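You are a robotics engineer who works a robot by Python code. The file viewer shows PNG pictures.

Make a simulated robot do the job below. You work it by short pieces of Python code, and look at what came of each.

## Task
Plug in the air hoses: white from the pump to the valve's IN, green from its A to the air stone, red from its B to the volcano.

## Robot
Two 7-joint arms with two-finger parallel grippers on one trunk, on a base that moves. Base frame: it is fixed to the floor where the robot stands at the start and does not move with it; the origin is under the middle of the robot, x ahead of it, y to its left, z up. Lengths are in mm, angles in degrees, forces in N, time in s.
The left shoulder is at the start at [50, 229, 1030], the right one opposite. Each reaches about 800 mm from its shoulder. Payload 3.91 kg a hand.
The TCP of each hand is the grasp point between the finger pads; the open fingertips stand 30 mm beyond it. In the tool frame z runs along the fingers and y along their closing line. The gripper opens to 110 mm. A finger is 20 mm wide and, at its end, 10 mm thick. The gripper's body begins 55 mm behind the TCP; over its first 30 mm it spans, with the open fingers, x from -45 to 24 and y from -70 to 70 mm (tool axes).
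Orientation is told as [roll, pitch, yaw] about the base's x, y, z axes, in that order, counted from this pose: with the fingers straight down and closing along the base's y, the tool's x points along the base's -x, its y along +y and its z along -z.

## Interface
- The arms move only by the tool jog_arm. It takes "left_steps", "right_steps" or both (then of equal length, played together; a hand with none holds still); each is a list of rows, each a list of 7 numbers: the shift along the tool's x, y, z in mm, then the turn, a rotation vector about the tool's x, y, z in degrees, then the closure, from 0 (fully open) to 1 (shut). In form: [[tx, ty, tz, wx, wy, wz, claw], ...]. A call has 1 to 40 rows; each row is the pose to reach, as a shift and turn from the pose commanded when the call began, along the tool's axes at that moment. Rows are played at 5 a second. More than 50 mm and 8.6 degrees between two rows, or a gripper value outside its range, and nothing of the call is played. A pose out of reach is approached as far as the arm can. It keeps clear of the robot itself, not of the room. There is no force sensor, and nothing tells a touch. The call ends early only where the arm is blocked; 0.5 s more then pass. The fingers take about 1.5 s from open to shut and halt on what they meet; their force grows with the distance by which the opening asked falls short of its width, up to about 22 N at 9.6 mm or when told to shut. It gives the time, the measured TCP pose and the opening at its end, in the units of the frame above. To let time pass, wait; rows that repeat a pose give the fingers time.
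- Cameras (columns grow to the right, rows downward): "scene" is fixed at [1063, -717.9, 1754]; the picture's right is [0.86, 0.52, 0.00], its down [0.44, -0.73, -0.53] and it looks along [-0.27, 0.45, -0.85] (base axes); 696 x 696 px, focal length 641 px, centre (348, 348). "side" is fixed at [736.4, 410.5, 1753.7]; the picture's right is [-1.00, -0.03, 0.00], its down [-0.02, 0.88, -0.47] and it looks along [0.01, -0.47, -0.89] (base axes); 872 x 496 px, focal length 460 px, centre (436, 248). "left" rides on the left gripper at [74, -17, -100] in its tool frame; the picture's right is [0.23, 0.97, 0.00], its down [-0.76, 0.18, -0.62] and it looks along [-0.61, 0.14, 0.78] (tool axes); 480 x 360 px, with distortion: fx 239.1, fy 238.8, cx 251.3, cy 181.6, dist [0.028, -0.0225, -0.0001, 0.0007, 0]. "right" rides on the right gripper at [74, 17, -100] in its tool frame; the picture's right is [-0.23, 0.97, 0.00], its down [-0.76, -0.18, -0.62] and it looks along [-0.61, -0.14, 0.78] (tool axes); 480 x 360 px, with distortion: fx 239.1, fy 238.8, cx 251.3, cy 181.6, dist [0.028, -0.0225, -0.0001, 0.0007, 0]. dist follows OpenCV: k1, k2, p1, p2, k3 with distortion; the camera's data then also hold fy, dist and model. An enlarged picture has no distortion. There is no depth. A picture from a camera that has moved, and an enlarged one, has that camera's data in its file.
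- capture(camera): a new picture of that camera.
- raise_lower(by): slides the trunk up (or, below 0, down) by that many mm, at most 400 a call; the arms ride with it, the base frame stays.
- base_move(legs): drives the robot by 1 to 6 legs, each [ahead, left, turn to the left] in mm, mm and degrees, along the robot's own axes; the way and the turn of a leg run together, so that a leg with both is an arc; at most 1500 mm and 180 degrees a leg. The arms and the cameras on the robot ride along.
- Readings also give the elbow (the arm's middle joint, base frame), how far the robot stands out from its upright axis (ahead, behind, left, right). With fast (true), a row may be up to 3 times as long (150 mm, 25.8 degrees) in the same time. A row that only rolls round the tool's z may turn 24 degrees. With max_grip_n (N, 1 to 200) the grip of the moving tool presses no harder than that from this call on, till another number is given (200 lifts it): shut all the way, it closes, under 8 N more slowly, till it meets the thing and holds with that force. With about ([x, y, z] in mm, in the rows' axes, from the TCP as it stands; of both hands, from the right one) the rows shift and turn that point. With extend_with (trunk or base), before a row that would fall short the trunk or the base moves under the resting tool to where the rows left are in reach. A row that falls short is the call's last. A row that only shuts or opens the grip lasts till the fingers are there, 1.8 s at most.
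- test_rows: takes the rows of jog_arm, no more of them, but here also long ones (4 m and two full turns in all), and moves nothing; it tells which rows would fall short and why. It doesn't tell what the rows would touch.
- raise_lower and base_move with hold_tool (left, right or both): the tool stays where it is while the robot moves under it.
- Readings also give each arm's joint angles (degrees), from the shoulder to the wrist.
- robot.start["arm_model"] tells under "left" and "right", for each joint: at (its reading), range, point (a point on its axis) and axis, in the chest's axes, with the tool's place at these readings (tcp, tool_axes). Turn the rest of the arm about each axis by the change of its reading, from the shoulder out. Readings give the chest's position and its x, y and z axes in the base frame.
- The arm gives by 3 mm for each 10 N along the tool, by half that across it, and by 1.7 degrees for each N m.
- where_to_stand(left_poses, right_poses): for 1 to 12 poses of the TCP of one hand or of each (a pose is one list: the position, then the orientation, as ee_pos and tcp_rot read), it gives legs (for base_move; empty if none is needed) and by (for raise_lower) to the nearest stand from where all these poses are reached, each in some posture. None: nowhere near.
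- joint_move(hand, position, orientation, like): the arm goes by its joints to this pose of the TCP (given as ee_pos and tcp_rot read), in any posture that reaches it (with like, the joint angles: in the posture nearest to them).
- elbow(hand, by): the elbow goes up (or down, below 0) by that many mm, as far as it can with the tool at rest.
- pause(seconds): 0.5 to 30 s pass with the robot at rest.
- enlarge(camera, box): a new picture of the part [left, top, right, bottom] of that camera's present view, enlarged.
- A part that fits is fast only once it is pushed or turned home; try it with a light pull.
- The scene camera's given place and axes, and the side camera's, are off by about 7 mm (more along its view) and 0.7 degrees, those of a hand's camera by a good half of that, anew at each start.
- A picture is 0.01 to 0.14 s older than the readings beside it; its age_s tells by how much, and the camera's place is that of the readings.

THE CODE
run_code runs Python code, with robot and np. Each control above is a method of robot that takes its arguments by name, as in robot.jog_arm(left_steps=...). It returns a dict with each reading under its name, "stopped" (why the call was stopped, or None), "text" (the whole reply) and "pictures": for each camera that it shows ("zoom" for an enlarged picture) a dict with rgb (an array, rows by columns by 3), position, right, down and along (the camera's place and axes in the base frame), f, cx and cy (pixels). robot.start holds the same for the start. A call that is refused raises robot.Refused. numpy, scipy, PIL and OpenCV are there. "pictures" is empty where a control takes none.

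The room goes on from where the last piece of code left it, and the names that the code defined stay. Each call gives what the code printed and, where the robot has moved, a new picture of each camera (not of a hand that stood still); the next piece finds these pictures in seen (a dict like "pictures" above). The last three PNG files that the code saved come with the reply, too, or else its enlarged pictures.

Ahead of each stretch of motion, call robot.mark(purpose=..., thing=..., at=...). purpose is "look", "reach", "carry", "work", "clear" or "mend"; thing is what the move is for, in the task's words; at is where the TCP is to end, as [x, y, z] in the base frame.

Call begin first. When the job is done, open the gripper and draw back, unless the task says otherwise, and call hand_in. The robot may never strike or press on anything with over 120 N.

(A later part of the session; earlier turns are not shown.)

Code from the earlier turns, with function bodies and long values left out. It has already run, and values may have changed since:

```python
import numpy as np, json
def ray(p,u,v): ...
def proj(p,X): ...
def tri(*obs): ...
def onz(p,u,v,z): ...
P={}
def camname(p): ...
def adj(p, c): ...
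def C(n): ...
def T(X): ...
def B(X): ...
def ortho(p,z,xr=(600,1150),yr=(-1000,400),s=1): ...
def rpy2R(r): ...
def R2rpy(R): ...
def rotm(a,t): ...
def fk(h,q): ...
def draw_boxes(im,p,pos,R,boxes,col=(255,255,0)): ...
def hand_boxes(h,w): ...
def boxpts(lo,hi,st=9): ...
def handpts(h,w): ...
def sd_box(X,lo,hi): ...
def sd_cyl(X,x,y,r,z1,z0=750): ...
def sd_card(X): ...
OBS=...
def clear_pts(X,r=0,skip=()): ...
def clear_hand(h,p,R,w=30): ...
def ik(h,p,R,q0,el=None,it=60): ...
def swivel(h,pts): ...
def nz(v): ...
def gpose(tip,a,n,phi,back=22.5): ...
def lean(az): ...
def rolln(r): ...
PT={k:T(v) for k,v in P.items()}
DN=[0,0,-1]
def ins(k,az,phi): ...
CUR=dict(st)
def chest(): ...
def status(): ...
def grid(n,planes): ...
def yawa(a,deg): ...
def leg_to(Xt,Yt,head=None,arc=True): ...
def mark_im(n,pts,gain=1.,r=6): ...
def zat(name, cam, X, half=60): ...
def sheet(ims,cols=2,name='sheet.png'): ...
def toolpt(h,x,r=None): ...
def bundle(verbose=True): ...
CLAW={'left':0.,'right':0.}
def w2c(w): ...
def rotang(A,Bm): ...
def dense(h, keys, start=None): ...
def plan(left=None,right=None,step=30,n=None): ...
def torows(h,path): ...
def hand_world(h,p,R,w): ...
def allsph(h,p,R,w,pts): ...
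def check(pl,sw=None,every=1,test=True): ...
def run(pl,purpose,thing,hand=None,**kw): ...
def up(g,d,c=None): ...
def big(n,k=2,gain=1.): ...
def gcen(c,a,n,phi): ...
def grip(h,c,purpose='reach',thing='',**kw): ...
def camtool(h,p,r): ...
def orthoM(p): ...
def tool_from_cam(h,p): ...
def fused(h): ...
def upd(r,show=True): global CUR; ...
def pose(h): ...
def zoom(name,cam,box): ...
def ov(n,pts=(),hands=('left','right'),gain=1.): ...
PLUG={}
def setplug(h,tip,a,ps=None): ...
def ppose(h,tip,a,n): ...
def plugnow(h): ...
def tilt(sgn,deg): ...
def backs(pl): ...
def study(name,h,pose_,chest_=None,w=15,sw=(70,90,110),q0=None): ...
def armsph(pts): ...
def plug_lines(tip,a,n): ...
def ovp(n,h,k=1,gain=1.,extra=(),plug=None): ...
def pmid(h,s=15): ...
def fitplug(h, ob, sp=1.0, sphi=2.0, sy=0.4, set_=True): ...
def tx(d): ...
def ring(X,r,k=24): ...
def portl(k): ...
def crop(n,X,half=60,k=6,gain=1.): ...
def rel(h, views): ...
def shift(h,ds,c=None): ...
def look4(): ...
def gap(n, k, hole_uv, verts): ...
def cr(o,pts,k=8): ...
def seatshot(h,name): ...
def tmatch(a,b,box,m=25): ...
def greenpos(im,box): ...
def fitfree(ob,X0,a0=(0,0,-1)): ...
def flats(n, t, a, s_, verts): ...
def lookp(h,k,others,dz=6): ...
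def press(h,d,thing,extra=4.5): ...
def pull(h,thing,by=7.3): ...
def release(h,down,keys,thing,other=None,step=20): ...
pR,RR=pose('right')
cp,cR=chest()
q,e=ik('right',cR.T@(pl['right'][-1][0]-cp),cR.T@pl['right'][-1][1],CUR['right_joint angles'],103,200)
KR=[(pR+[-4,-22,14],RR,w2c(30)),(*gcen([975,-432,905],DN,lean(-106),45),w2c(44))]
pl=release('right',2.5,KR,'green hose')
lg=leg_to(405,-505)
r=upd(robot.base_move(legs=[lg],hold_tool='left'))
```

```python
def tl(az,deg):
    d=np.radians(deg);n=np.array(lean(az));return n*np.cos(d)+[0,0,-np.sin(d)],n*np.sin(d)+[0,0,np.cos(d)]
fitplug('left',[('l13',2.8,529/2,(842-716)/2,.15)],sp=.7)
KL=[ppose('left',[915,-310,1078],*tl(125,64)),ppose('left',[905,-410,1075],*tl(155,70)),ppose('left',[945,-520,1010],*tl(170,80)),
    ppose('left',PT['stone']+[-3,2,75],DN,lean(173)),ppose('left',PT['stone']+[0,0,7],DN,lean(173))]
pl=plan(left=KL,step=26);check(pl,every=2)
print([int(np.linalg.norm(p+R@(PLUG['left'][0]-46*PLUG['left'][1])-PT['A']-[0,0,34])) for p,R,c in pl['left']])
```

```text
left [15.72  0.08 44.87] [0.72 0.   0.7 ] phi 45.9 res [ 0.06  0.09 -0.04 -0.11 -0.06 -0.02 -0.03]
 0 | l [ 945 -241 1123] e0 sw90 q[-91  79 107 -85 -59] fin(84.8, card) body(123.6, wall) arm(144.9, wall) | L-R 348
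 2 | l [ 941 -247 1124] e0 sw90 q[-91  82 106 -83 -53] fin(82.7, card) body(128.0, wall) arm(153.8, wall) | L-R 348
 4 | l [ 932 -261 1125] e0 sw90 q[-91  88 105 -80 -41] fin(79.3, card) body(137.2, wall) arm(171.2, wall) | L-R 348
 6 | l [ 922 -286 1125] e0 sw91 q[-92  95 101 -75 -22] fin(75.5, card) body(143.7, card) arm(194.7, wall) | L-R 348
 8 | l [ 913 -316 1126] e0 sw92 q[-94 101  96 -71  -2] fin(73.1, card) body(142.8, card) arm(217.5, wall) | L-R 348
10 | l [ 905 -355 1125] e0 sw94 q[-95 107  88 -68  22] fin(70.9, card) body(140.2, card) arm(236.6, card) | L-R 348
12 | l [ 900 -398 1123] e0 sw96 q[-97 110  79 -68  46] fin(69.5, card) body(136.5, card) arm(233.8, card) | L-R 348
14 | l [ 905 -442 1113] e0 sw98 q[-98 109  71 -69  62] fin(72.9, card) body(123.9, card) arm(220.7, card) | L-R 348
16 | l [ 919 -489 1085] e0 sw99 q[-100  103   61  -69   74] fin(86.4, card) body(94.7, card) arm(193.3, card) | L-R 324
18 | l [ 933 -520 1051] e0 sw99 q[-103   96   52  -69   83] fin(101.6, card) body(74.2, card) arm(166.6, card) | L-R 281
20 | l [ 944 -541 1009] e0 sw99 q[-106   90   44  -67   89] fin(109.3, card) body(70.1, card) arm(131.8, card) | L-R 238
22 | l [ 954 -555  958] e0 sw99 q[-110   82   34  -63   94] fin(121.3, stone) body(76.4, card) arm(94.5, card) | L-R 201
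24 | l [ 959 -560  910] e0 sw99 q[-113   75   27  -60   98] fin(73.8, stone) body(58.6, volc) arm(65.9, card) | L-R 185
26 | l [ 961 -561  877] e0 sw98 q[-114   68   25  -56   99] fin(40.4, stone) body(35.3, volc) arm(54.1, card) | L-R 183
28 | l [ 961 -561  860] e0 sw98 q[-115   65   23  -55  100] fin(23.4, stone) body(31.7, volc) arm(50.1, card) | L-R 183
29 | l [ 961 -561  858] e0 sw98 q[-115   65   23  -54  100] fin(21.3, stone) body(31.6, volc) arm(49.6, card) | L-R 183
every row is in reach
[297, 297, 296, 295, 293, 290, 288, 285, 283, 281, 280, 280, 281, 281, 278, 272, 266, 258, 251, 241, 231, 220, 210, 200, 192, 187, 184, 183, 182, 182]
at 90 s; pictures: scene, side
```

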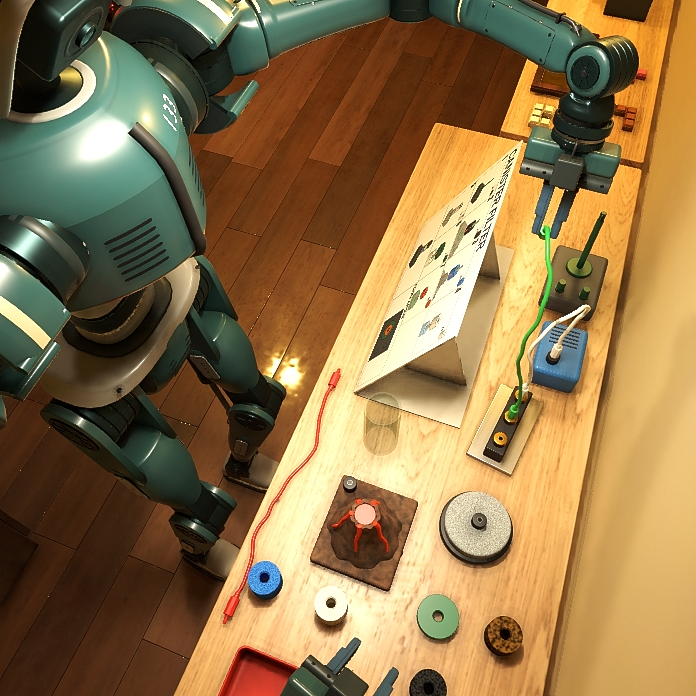

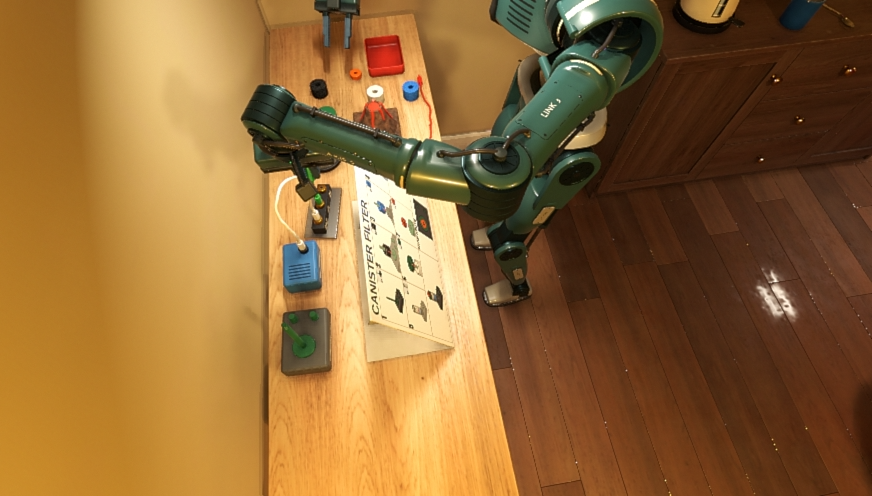

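```python
r=run(pl,'carry','green hose')
lookp('left','stone',['scene','side','right'])
```

```text
t 96.2 stopped None chest [ 407.45 -500.14 1267.5 ] head [495.4, -417.4, 11.0] out [580.0, 295.0, 295.0, 559.0]
  left [ 958.87 -562.56  856.75] rpy [0.0, -46.0, 3.5] w 13.3 q [  67   -2 -114   65   22  -55   99] sw 97 arm (50.5, 'card') hand ((20.2, 'stone'), (30.2, 'volc'))
  right [ 895.73 -828.24  927.59] rpy [-0.3, -45.2, 85.2] w 44.0 q [ 59  65 -86  76 134 -52 -90] sw 101 arm (68.0, 'rwall') hand ((116.7, 'rings'), (130.9, 'rwall'))
  err left [-2.1  -1.23 -1.13] 0.08 deg
scene origin 305 306 k 8
side origin 392 205 k 8
right origin 195 133 k 8
at 97 s; pictures: scene, left, side, sheet.png
```

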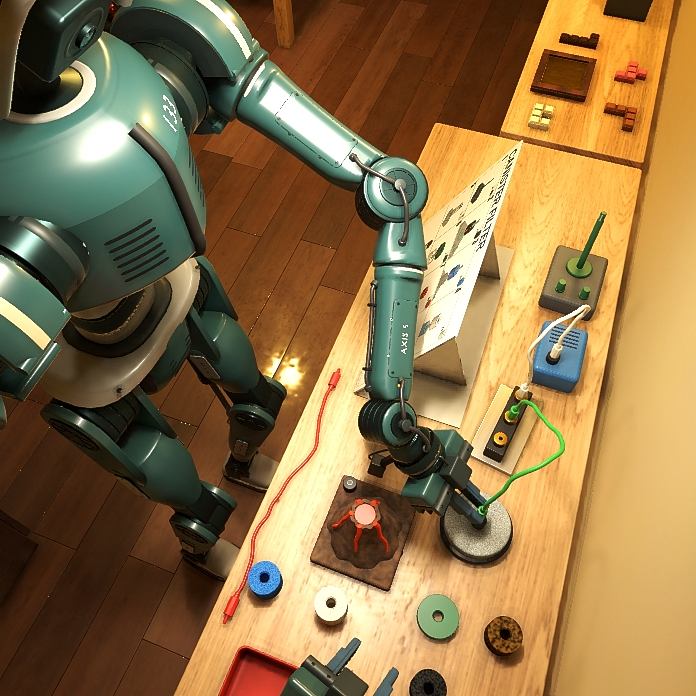

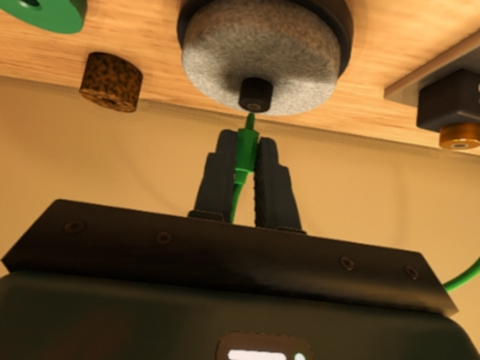

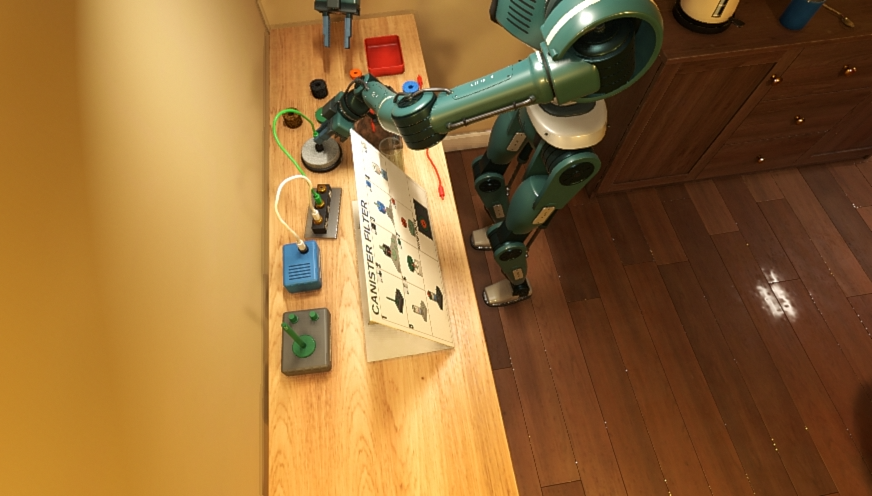

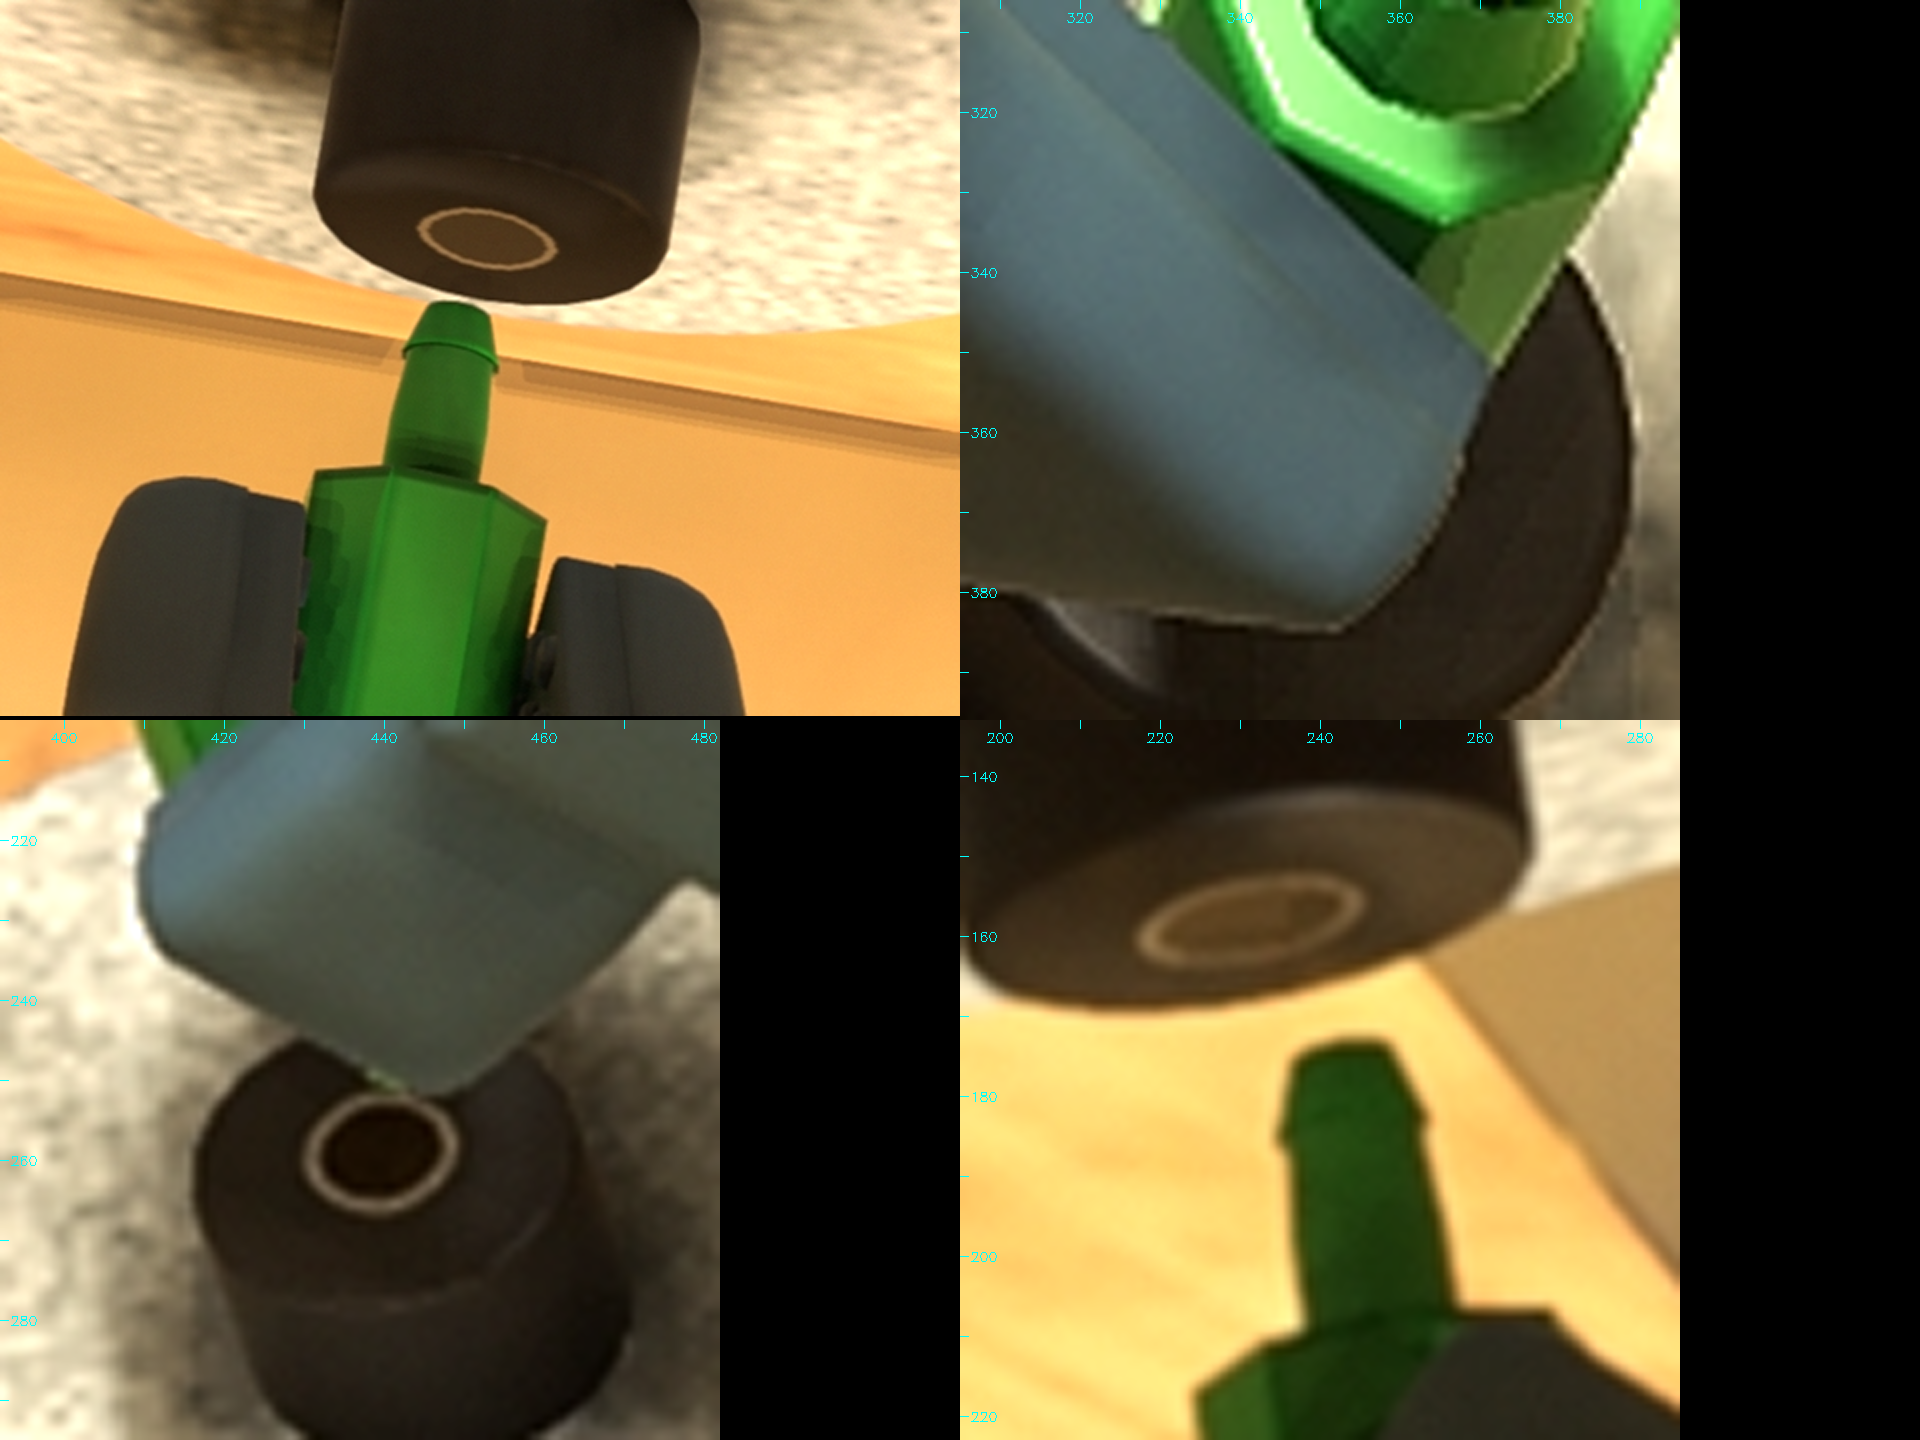

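```python
d=rel('left',[('h',(243.5,119.5),(225.5,181.5)),('right',(231.3,158.1),(244.1,184.3))])
r=run({'left':shift('left',[[d[0]*.7,d[1]*.7,-1],[d[0],d[1],d[2]+1.2]])},'carry','green hose')
lookp('left','stone',['right'],4)
```

```text
left hole [ 983.62 -564.12  807.72] [0.0, 0.0] barb [ 980.79 -564.95  816.82] [0.0, 0.0] tip->hole [ 2.83  0.83 -6.3 ] axis [ 0.  0. -1.] tip(model) [ 980.03 -565.09  814.25]
t 97.4 stopped None chest [ 407.45 -500.14 1267.5 ] head [495.4, -417.4, 11.0] out [583.0, 295.0, 295.0, 559.0]
  left [ 961.67 -560.5   851.92] rpy [0.1, -46.0, 3.5] w 13.3 q [  66   -3 -114   63   22  -54   99] sw 97 arm (47.5, 'card') hand ((15.4, 'stone'), (30.0, 'volc'))
  right [ 895.75 -828.14  927.59] rpy [-0.3, -45.2, 85.2] w 44.0 q [ 59  65 -86  76 134 -52 -90] sw 101 arm (68.0, 'rwall') hand ((116.7, 'rings'), (130.9, 'rwall'))
  err left [-0.02  1.23  0.28] 0.09 deg
right origin 194 132 k 8
at 98 s; pictures: scene, left, side, sheet.png
```

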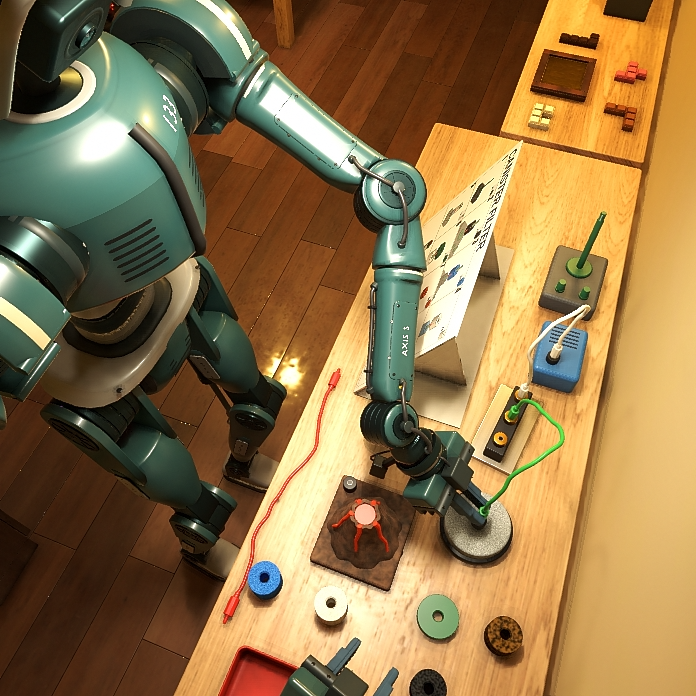

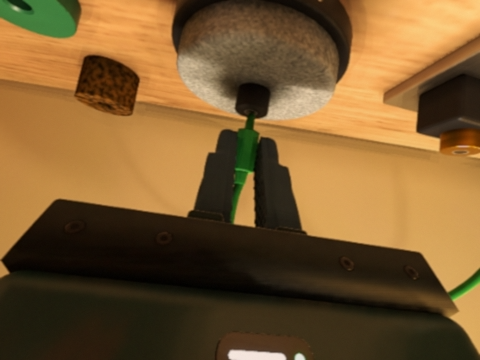

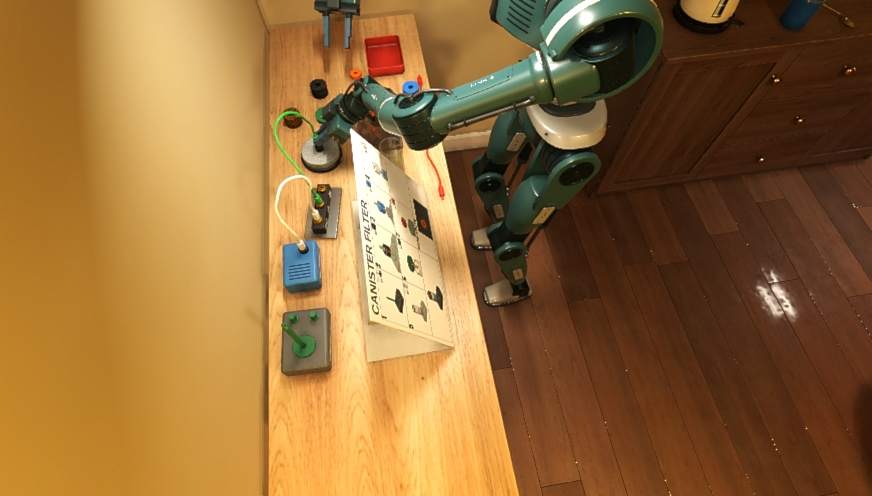

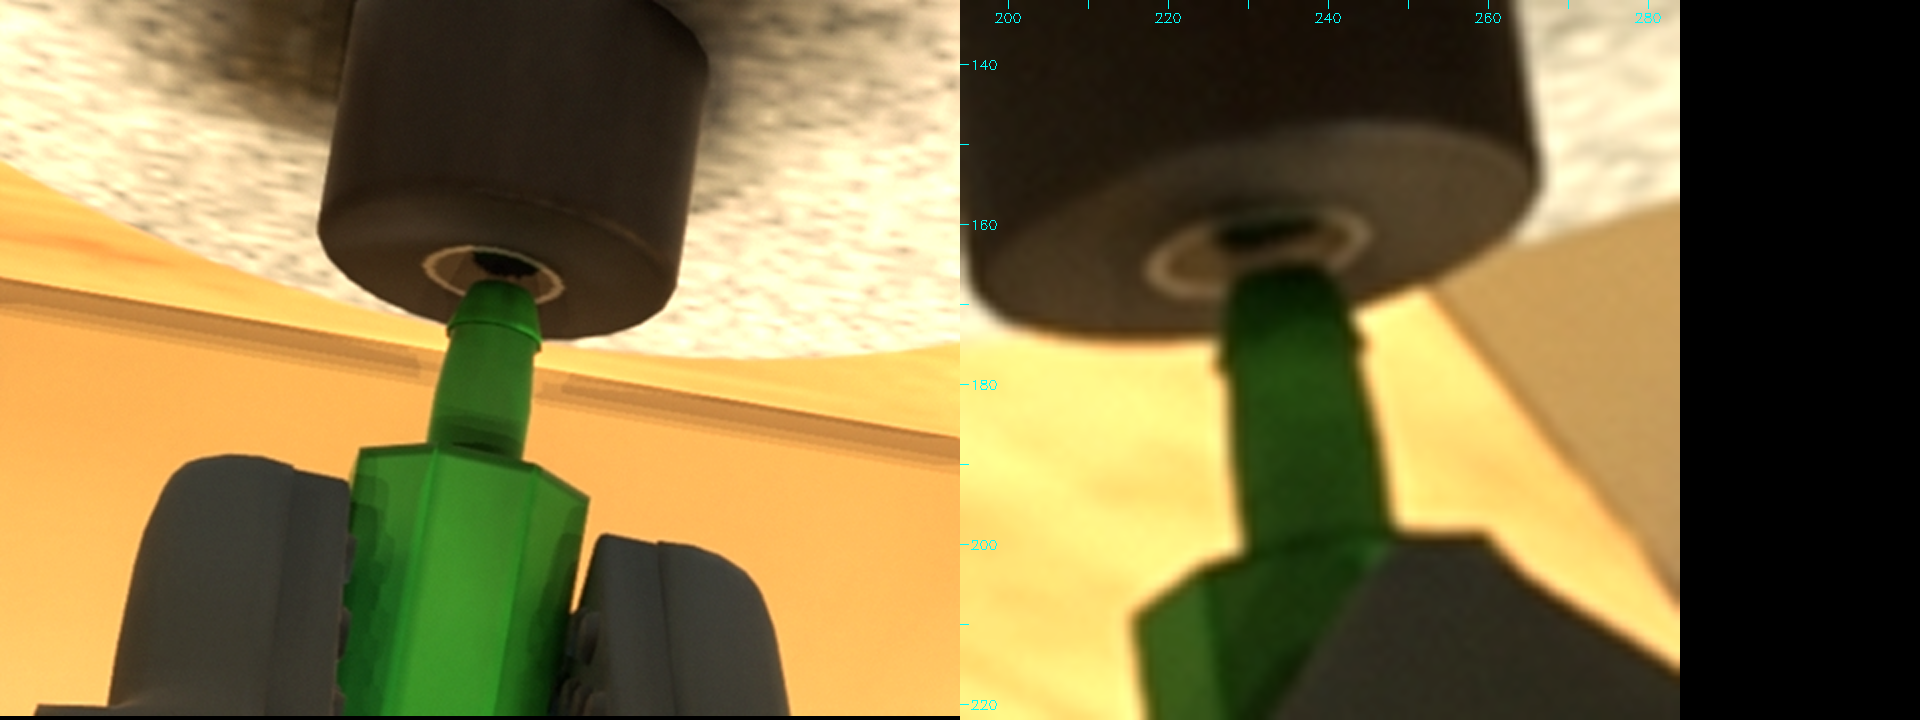

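```python
d=rel('left',[('h',(247,137.5),(247,171)),('right',(194+297/8,132+253/8),(194+332/8,132+357/8))])
press('left',d,'green hose')
seatshot('left','q0');zat('right','right',P['stone']+[0,0,6],20)
sheet([big('q0',2,1.6),big('right',2,1.5)],2)
```

```text
left hole [ 983.87 -563.55  807.66] [0.2, 0.2] barb [ 983.48 -562.91  811.76] [0.3, 0.3] tip->hole [ 0.39 -0.65 -1.3 ] axis [ 0.  0. -1.] tip(model) [ 982.85 -562.96  809.42]
t 99.5 stopped None chest [ 406.65 -500.09 1268.6 ] head [495.4, -417.4, 11.0] out [583.0, 295.0, 295.0, 559.0]
  left [ 962.03 -561.12  838.11] rpy [0.0, -46.4, 3.5] w 13.3 q [  64   -4 -114   60   20  -52   99] sw 96 arm (46.4, 'card') hand ((1.7, 'stone'), (22.6, 'volc'))
  right [ 894.31 -828.23  929.31] rpy [-0.3, -45.2, 85.2] w 44.0 q [ 59  65 -86  76 134 -52 -90] sw 101 arm (68.0, 'rwall') hand ((117.8, 'rings'), (130.8, 'rwall'))
  err left [-0.03  0.03  3.99] 0.42 deg
cmd 17.800649079157246 moved [  0.36  -0.62 -13.81]
at 100 s; pictures: scene, left, side, sheet.png
```

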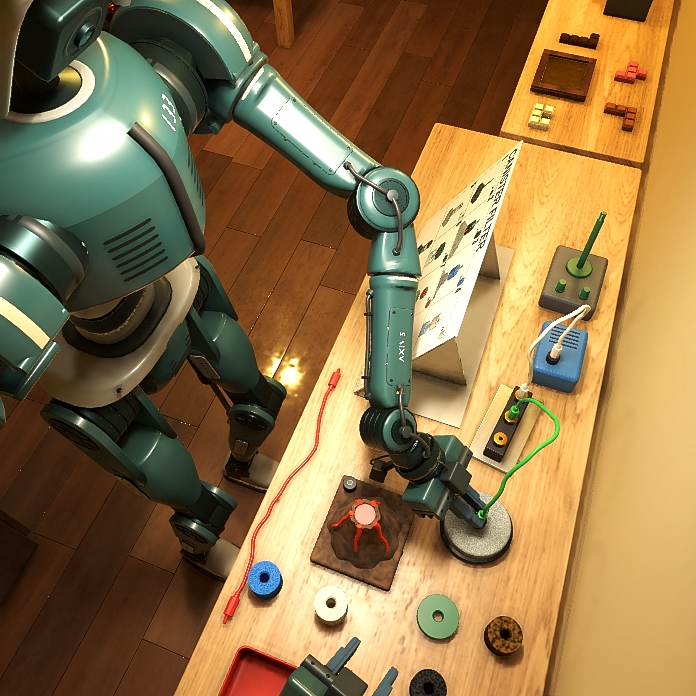

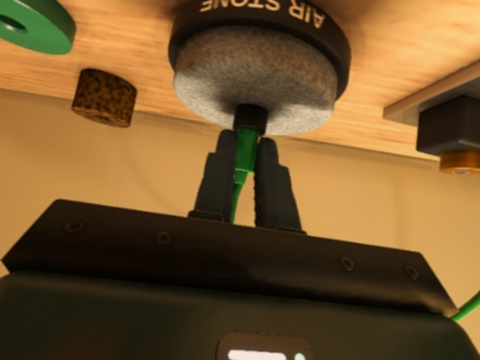

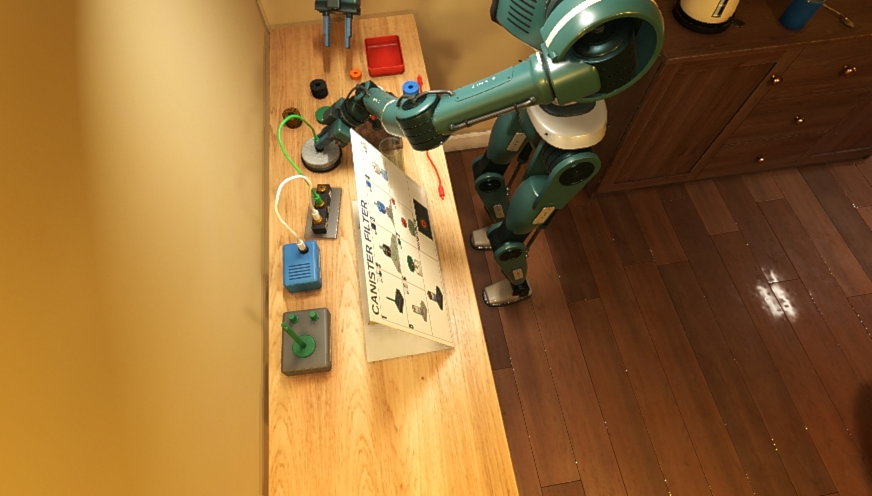

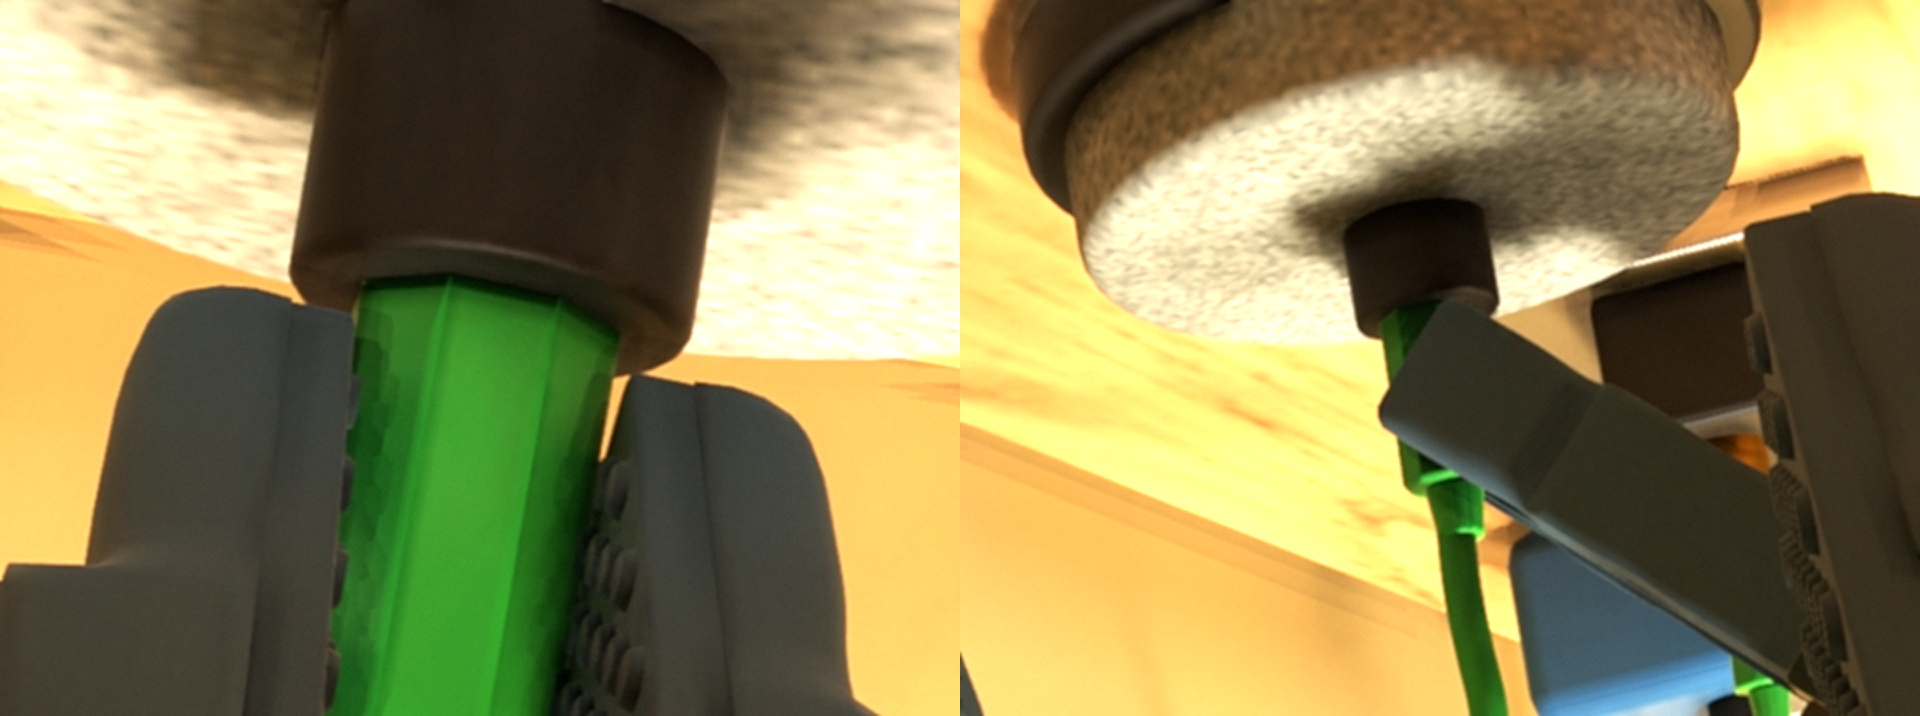

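```python
pull('left','green hose',7.0)
print(tmatch('q0','q2',(130,60,380,135),24),tmatch('q0','q2',(0,0,150,140),24))
```

```text
t 101.0 stopped None chest [ 408.66 -499.65 1269.1 ] head [495.4, -417.4, 11.0] out [584.0, 295.0, 295.0, 559.0]
  left [ 962.37 -561.19  840.09] rpy [-0.3, -45.5, 3.6] w 13.3 q [  65   -4 -115   60   22  -52   99] sw 97 arm (44.5, 'card') hand ((3.4, 'stone'), (24.1, 'volc'))
  right [ 895.55 -828.5   926.7 ] rpy [-0.3, -45.2, 85.0] w 44.0 q [ 59  65 -86  76 134 -52 -90] sw 101 arm (68.5, 'rwall') hand ((116.0, 'rings'), (130.7, 'rwall'))
  err left [ 0.34 -0.06 -5.02] 0.91 deg
moved [ 0.34 -0.06  1.98]
collar shift mm -0.8400537634408601 (array([ 1.31, -7.81]), 1.0)
(array([ 1.31, -8.44]), 1.0) (array([ 1.44, -0.31]), 0.91)
at 101 s; pictures: scene, side, sheet.png
```

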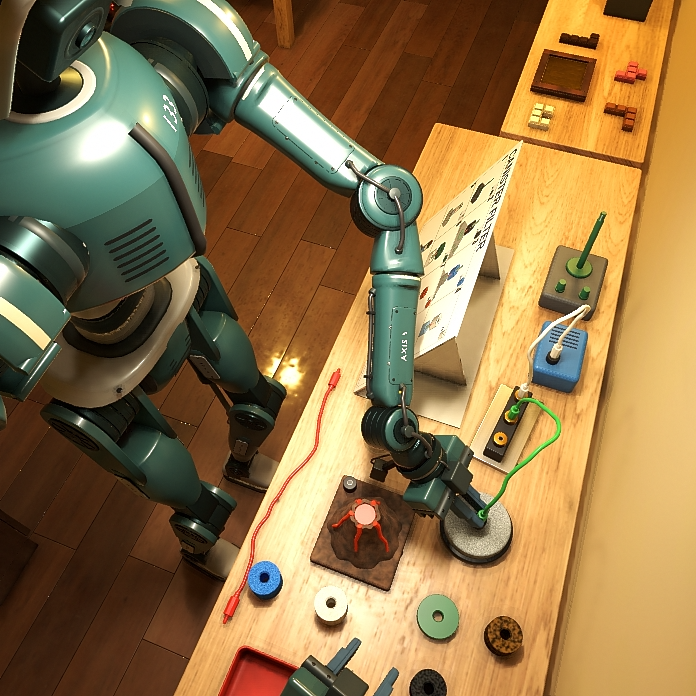

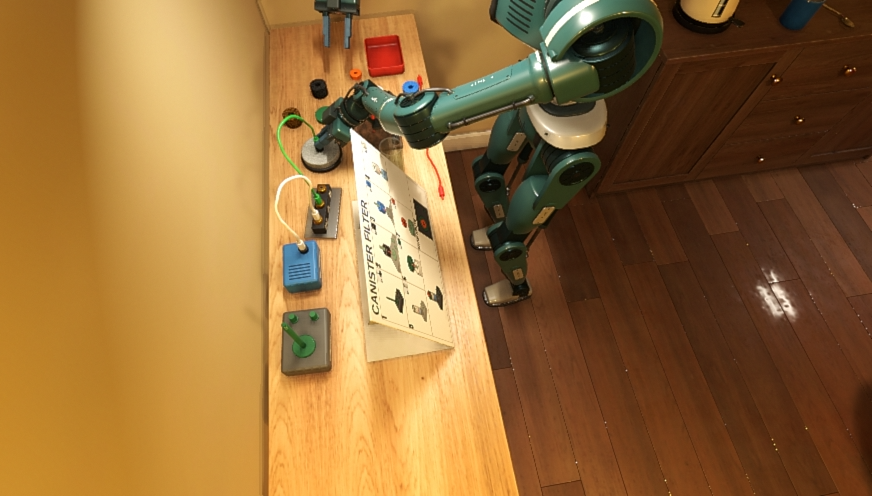

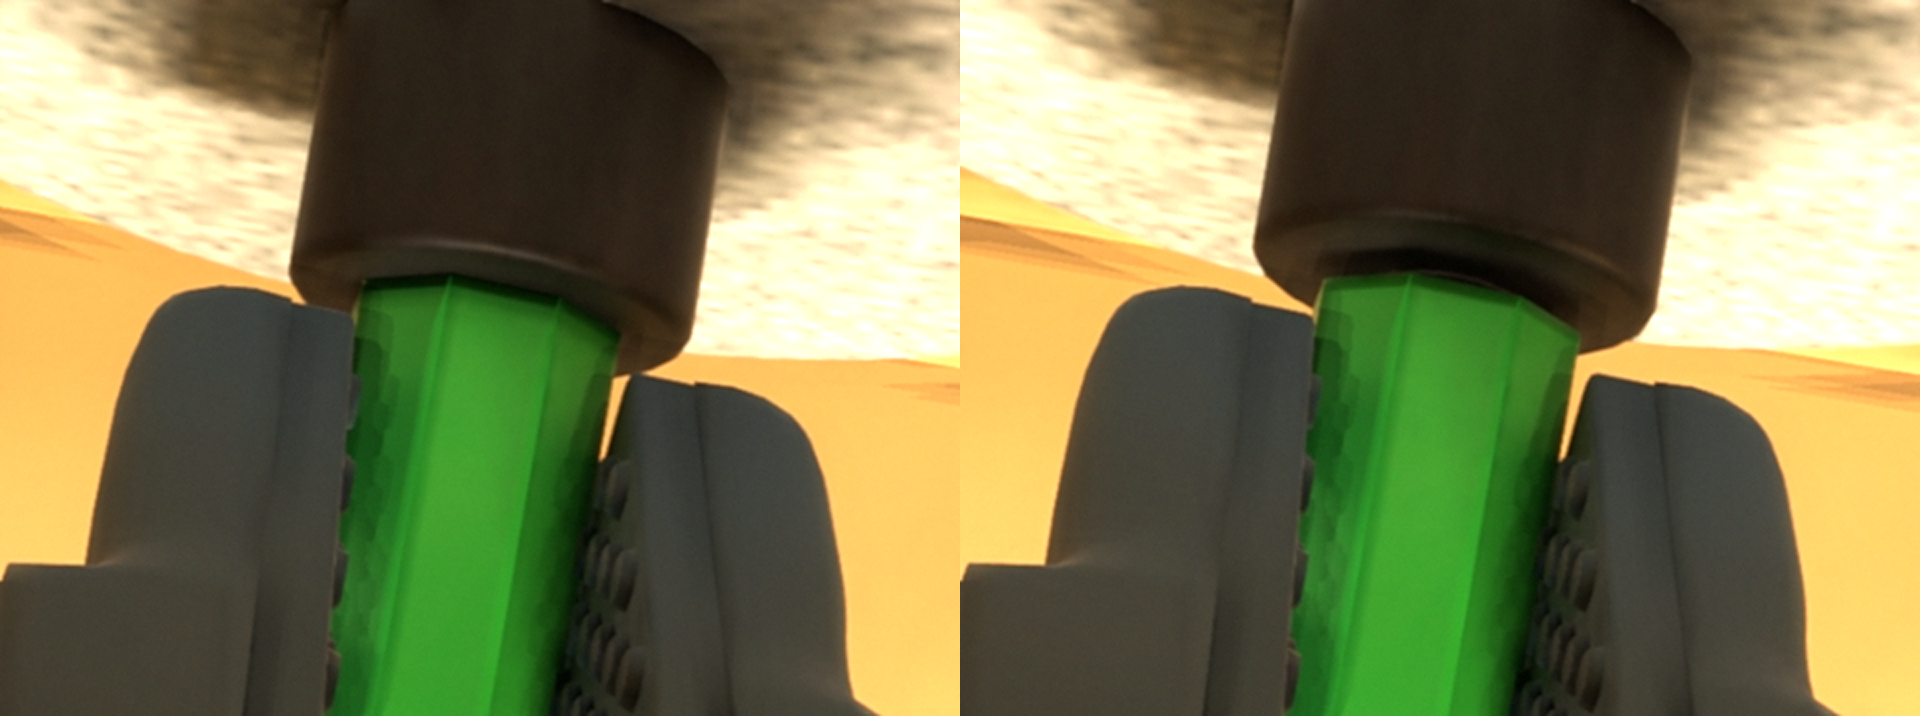

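```python
OBS['gS']=lambda X:sd_cyl(X,982.5,-563.7,8,880)
pL,RL=pose('left')
gr1=gcen([682.2,-370.6-21.5,766.8],[0,1,0],rolln(1),45)
KL=[(pL+[-20,3,18],RL,w2c(29)),gcen([900,-548,950],*tl(165,80),45),gcen([770,-490,960],*tl(125,48),45),gcen([692,-410,870],*tl(95,14),45),up(gr1,24,w2c(27))]
pl=release('left',2.2,KL,'green hose',step=30);check(pl,every=2)
```

```text
0 | l [ 962 -561  838] e0 sw97 q[-115   60   22  -52   99] fin(-0.4, gS) body(23.3, volc) arm(44.7, card) | L-R 183
 2 | l [ 962 -561  838] e0 sw97 q[-115   60   22  -52   99] fin(4.9, stone) body(23.3, volc) arm(44.7, card) | L-R 183
 4 | l [ 954 -560  846] e0 sw97 q[-115   64   22  -54  100] fin(5.9, gS) body(28.2, volc) arm(48.5, card) | L-R 184
 6 | l [ 935 -557  869] e0 sw97 q[-114   74   23  -59  100] fin(16.2, gS) body(38.5, glass) arm(59.8, card) | L-R 185
 8 | l [ 913 -552  922] e0 sw98 q[-112   87   32  -64   95] fin(45.9, gS) body(62.3, glass) arm(87.3, card) | L-R 200
10 | l [ 889 -545  971] e0 sw98 q[-109   97   41  -67   90] fin(95.0, gS) body(66.4, card) arm(123.5, card) | L-R 225
12 | l [ 860 -535  980] e0 sw100 q[-108  102   52  -65   78] fin(90.2, card) body(59.9, card) arm(139.1, card) | L-R 238
14 | l [ 827 -521  986] e0 sw101 q[-109  106   64  -65   64] fin(81.2, glass) body(60.2, card) arm(151.1, card) | L-R 258
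16 | l [ 794 -504  989] e0 sw102 q[-109  109   75  -67   50] fin(73.9, card) body(66.4, card) arm(159.9, card) | L-R 286
18 | l [ 765 -486  990] e0 sw103 q[-109  110   84  -71   38] fin(72.2, card) body(73.9, card) arm(164.9, card) | L-R 297
20 | l [ 737 -465  973] e0 sw106 q[-113  111   87  -77   32] fin(65.3, glass) body(80.9, card) arm(164.6, card) | L-R 281
22 | l [ 712 -443  939] e0 sw108 q[-119  109   87  -81   27] fin(52.0, glass) body(79.1, card) arm(153.5, card) | L-R 274
24 | l [ 694 -426  899] e0 sw110 q[-126  104   86  -85   21] fin(54.5, card) body(57.8, glass) arm(137.3, card) | L-R 279
26 | l [ 686 -418  856] e0 sw112 q[-132   95   85  -88   19] fin(40.3, card) body(22.2, glass) arm(120.1, glass) | L-R 284
28 | l [ 682 -414  823] e0 sw112 q[-136   87   84  -89   17] fin(27.4, card) body(25.5, glass) arm(96.6, glass) | L-R 273
30 | l [ 682 -413  812] e0 sw113 q[-138   84   84  -90   16] fin(22.4, card) body(26.7, glass) arm(90.7, glass) | L-R 271
every row is in reach
at 101 s; pictures: scene, side
```

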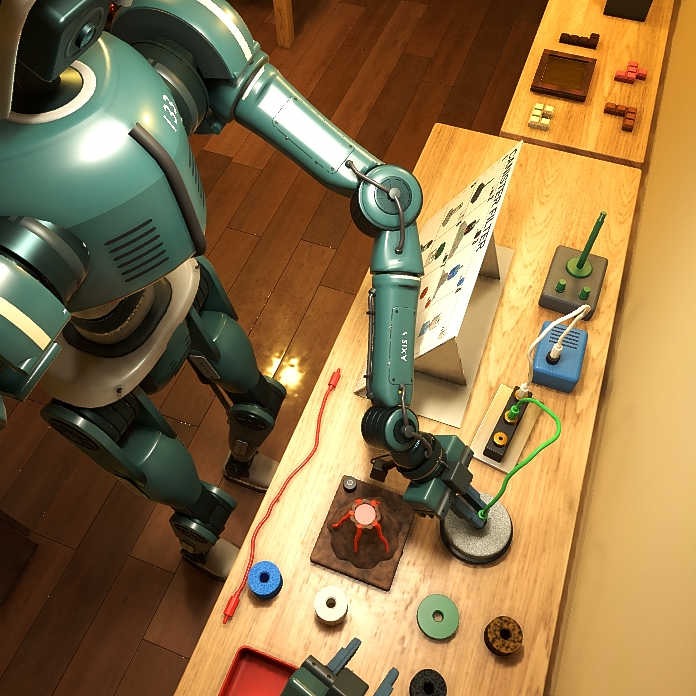

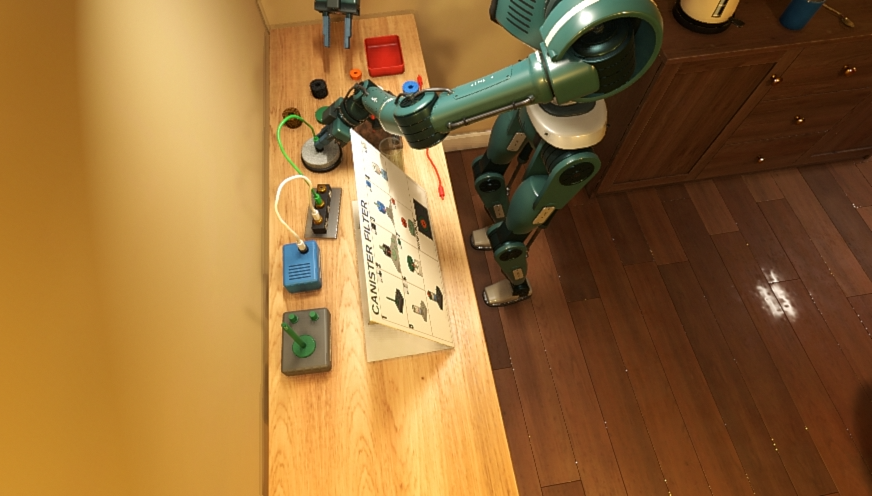

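```python
KL[3]=gcen([684,-408,870],*tl(94,14),45)
pl=release('left',2.2,KL,'green hose',step=30)
a_,b_={'left':pl['left'][:8]},{'left':pl['left'][8:]}
r=run(pl,'reach','red hose')
c=B([682,-392,766])
zat('l14','left',c,38);zat('s14','scene',c,30);zat('d14','side',c,30)
sheet([big('l14',2),big('s14',1),big('d14',1)],2)
```

```text
t 107.8 stopped None chest [ 408.48 -499.51 1269.2 ] head [495.4, -417.4, 11.0] out [532.0, 295.0, 295.0, 559.0]
  left [ 682.21 -413.24  810.35] rpy [2.4, 45.2, -77.8] w 28.0 q [  67   -8 -132   84   78  -96   15] sw 105 arm (89.7, 'glass') hand ((20.7, 'card'), (26.5, 'glass'))
  right [ 895.5  -828.59  926.55] rpy [-0.3, -45.2, 85.0] w 44.0 q [ 59  65 -86  76 134 -52 -90] sw 101 arm (68.9, 'rwall') hand ((115.9, 'rings'), (130.6, 'rwall'))
  err left [ 0.38  0.07 -1.66] 0.73 deg
at 108 s; pictures: scene, left, side, sheet.png
```

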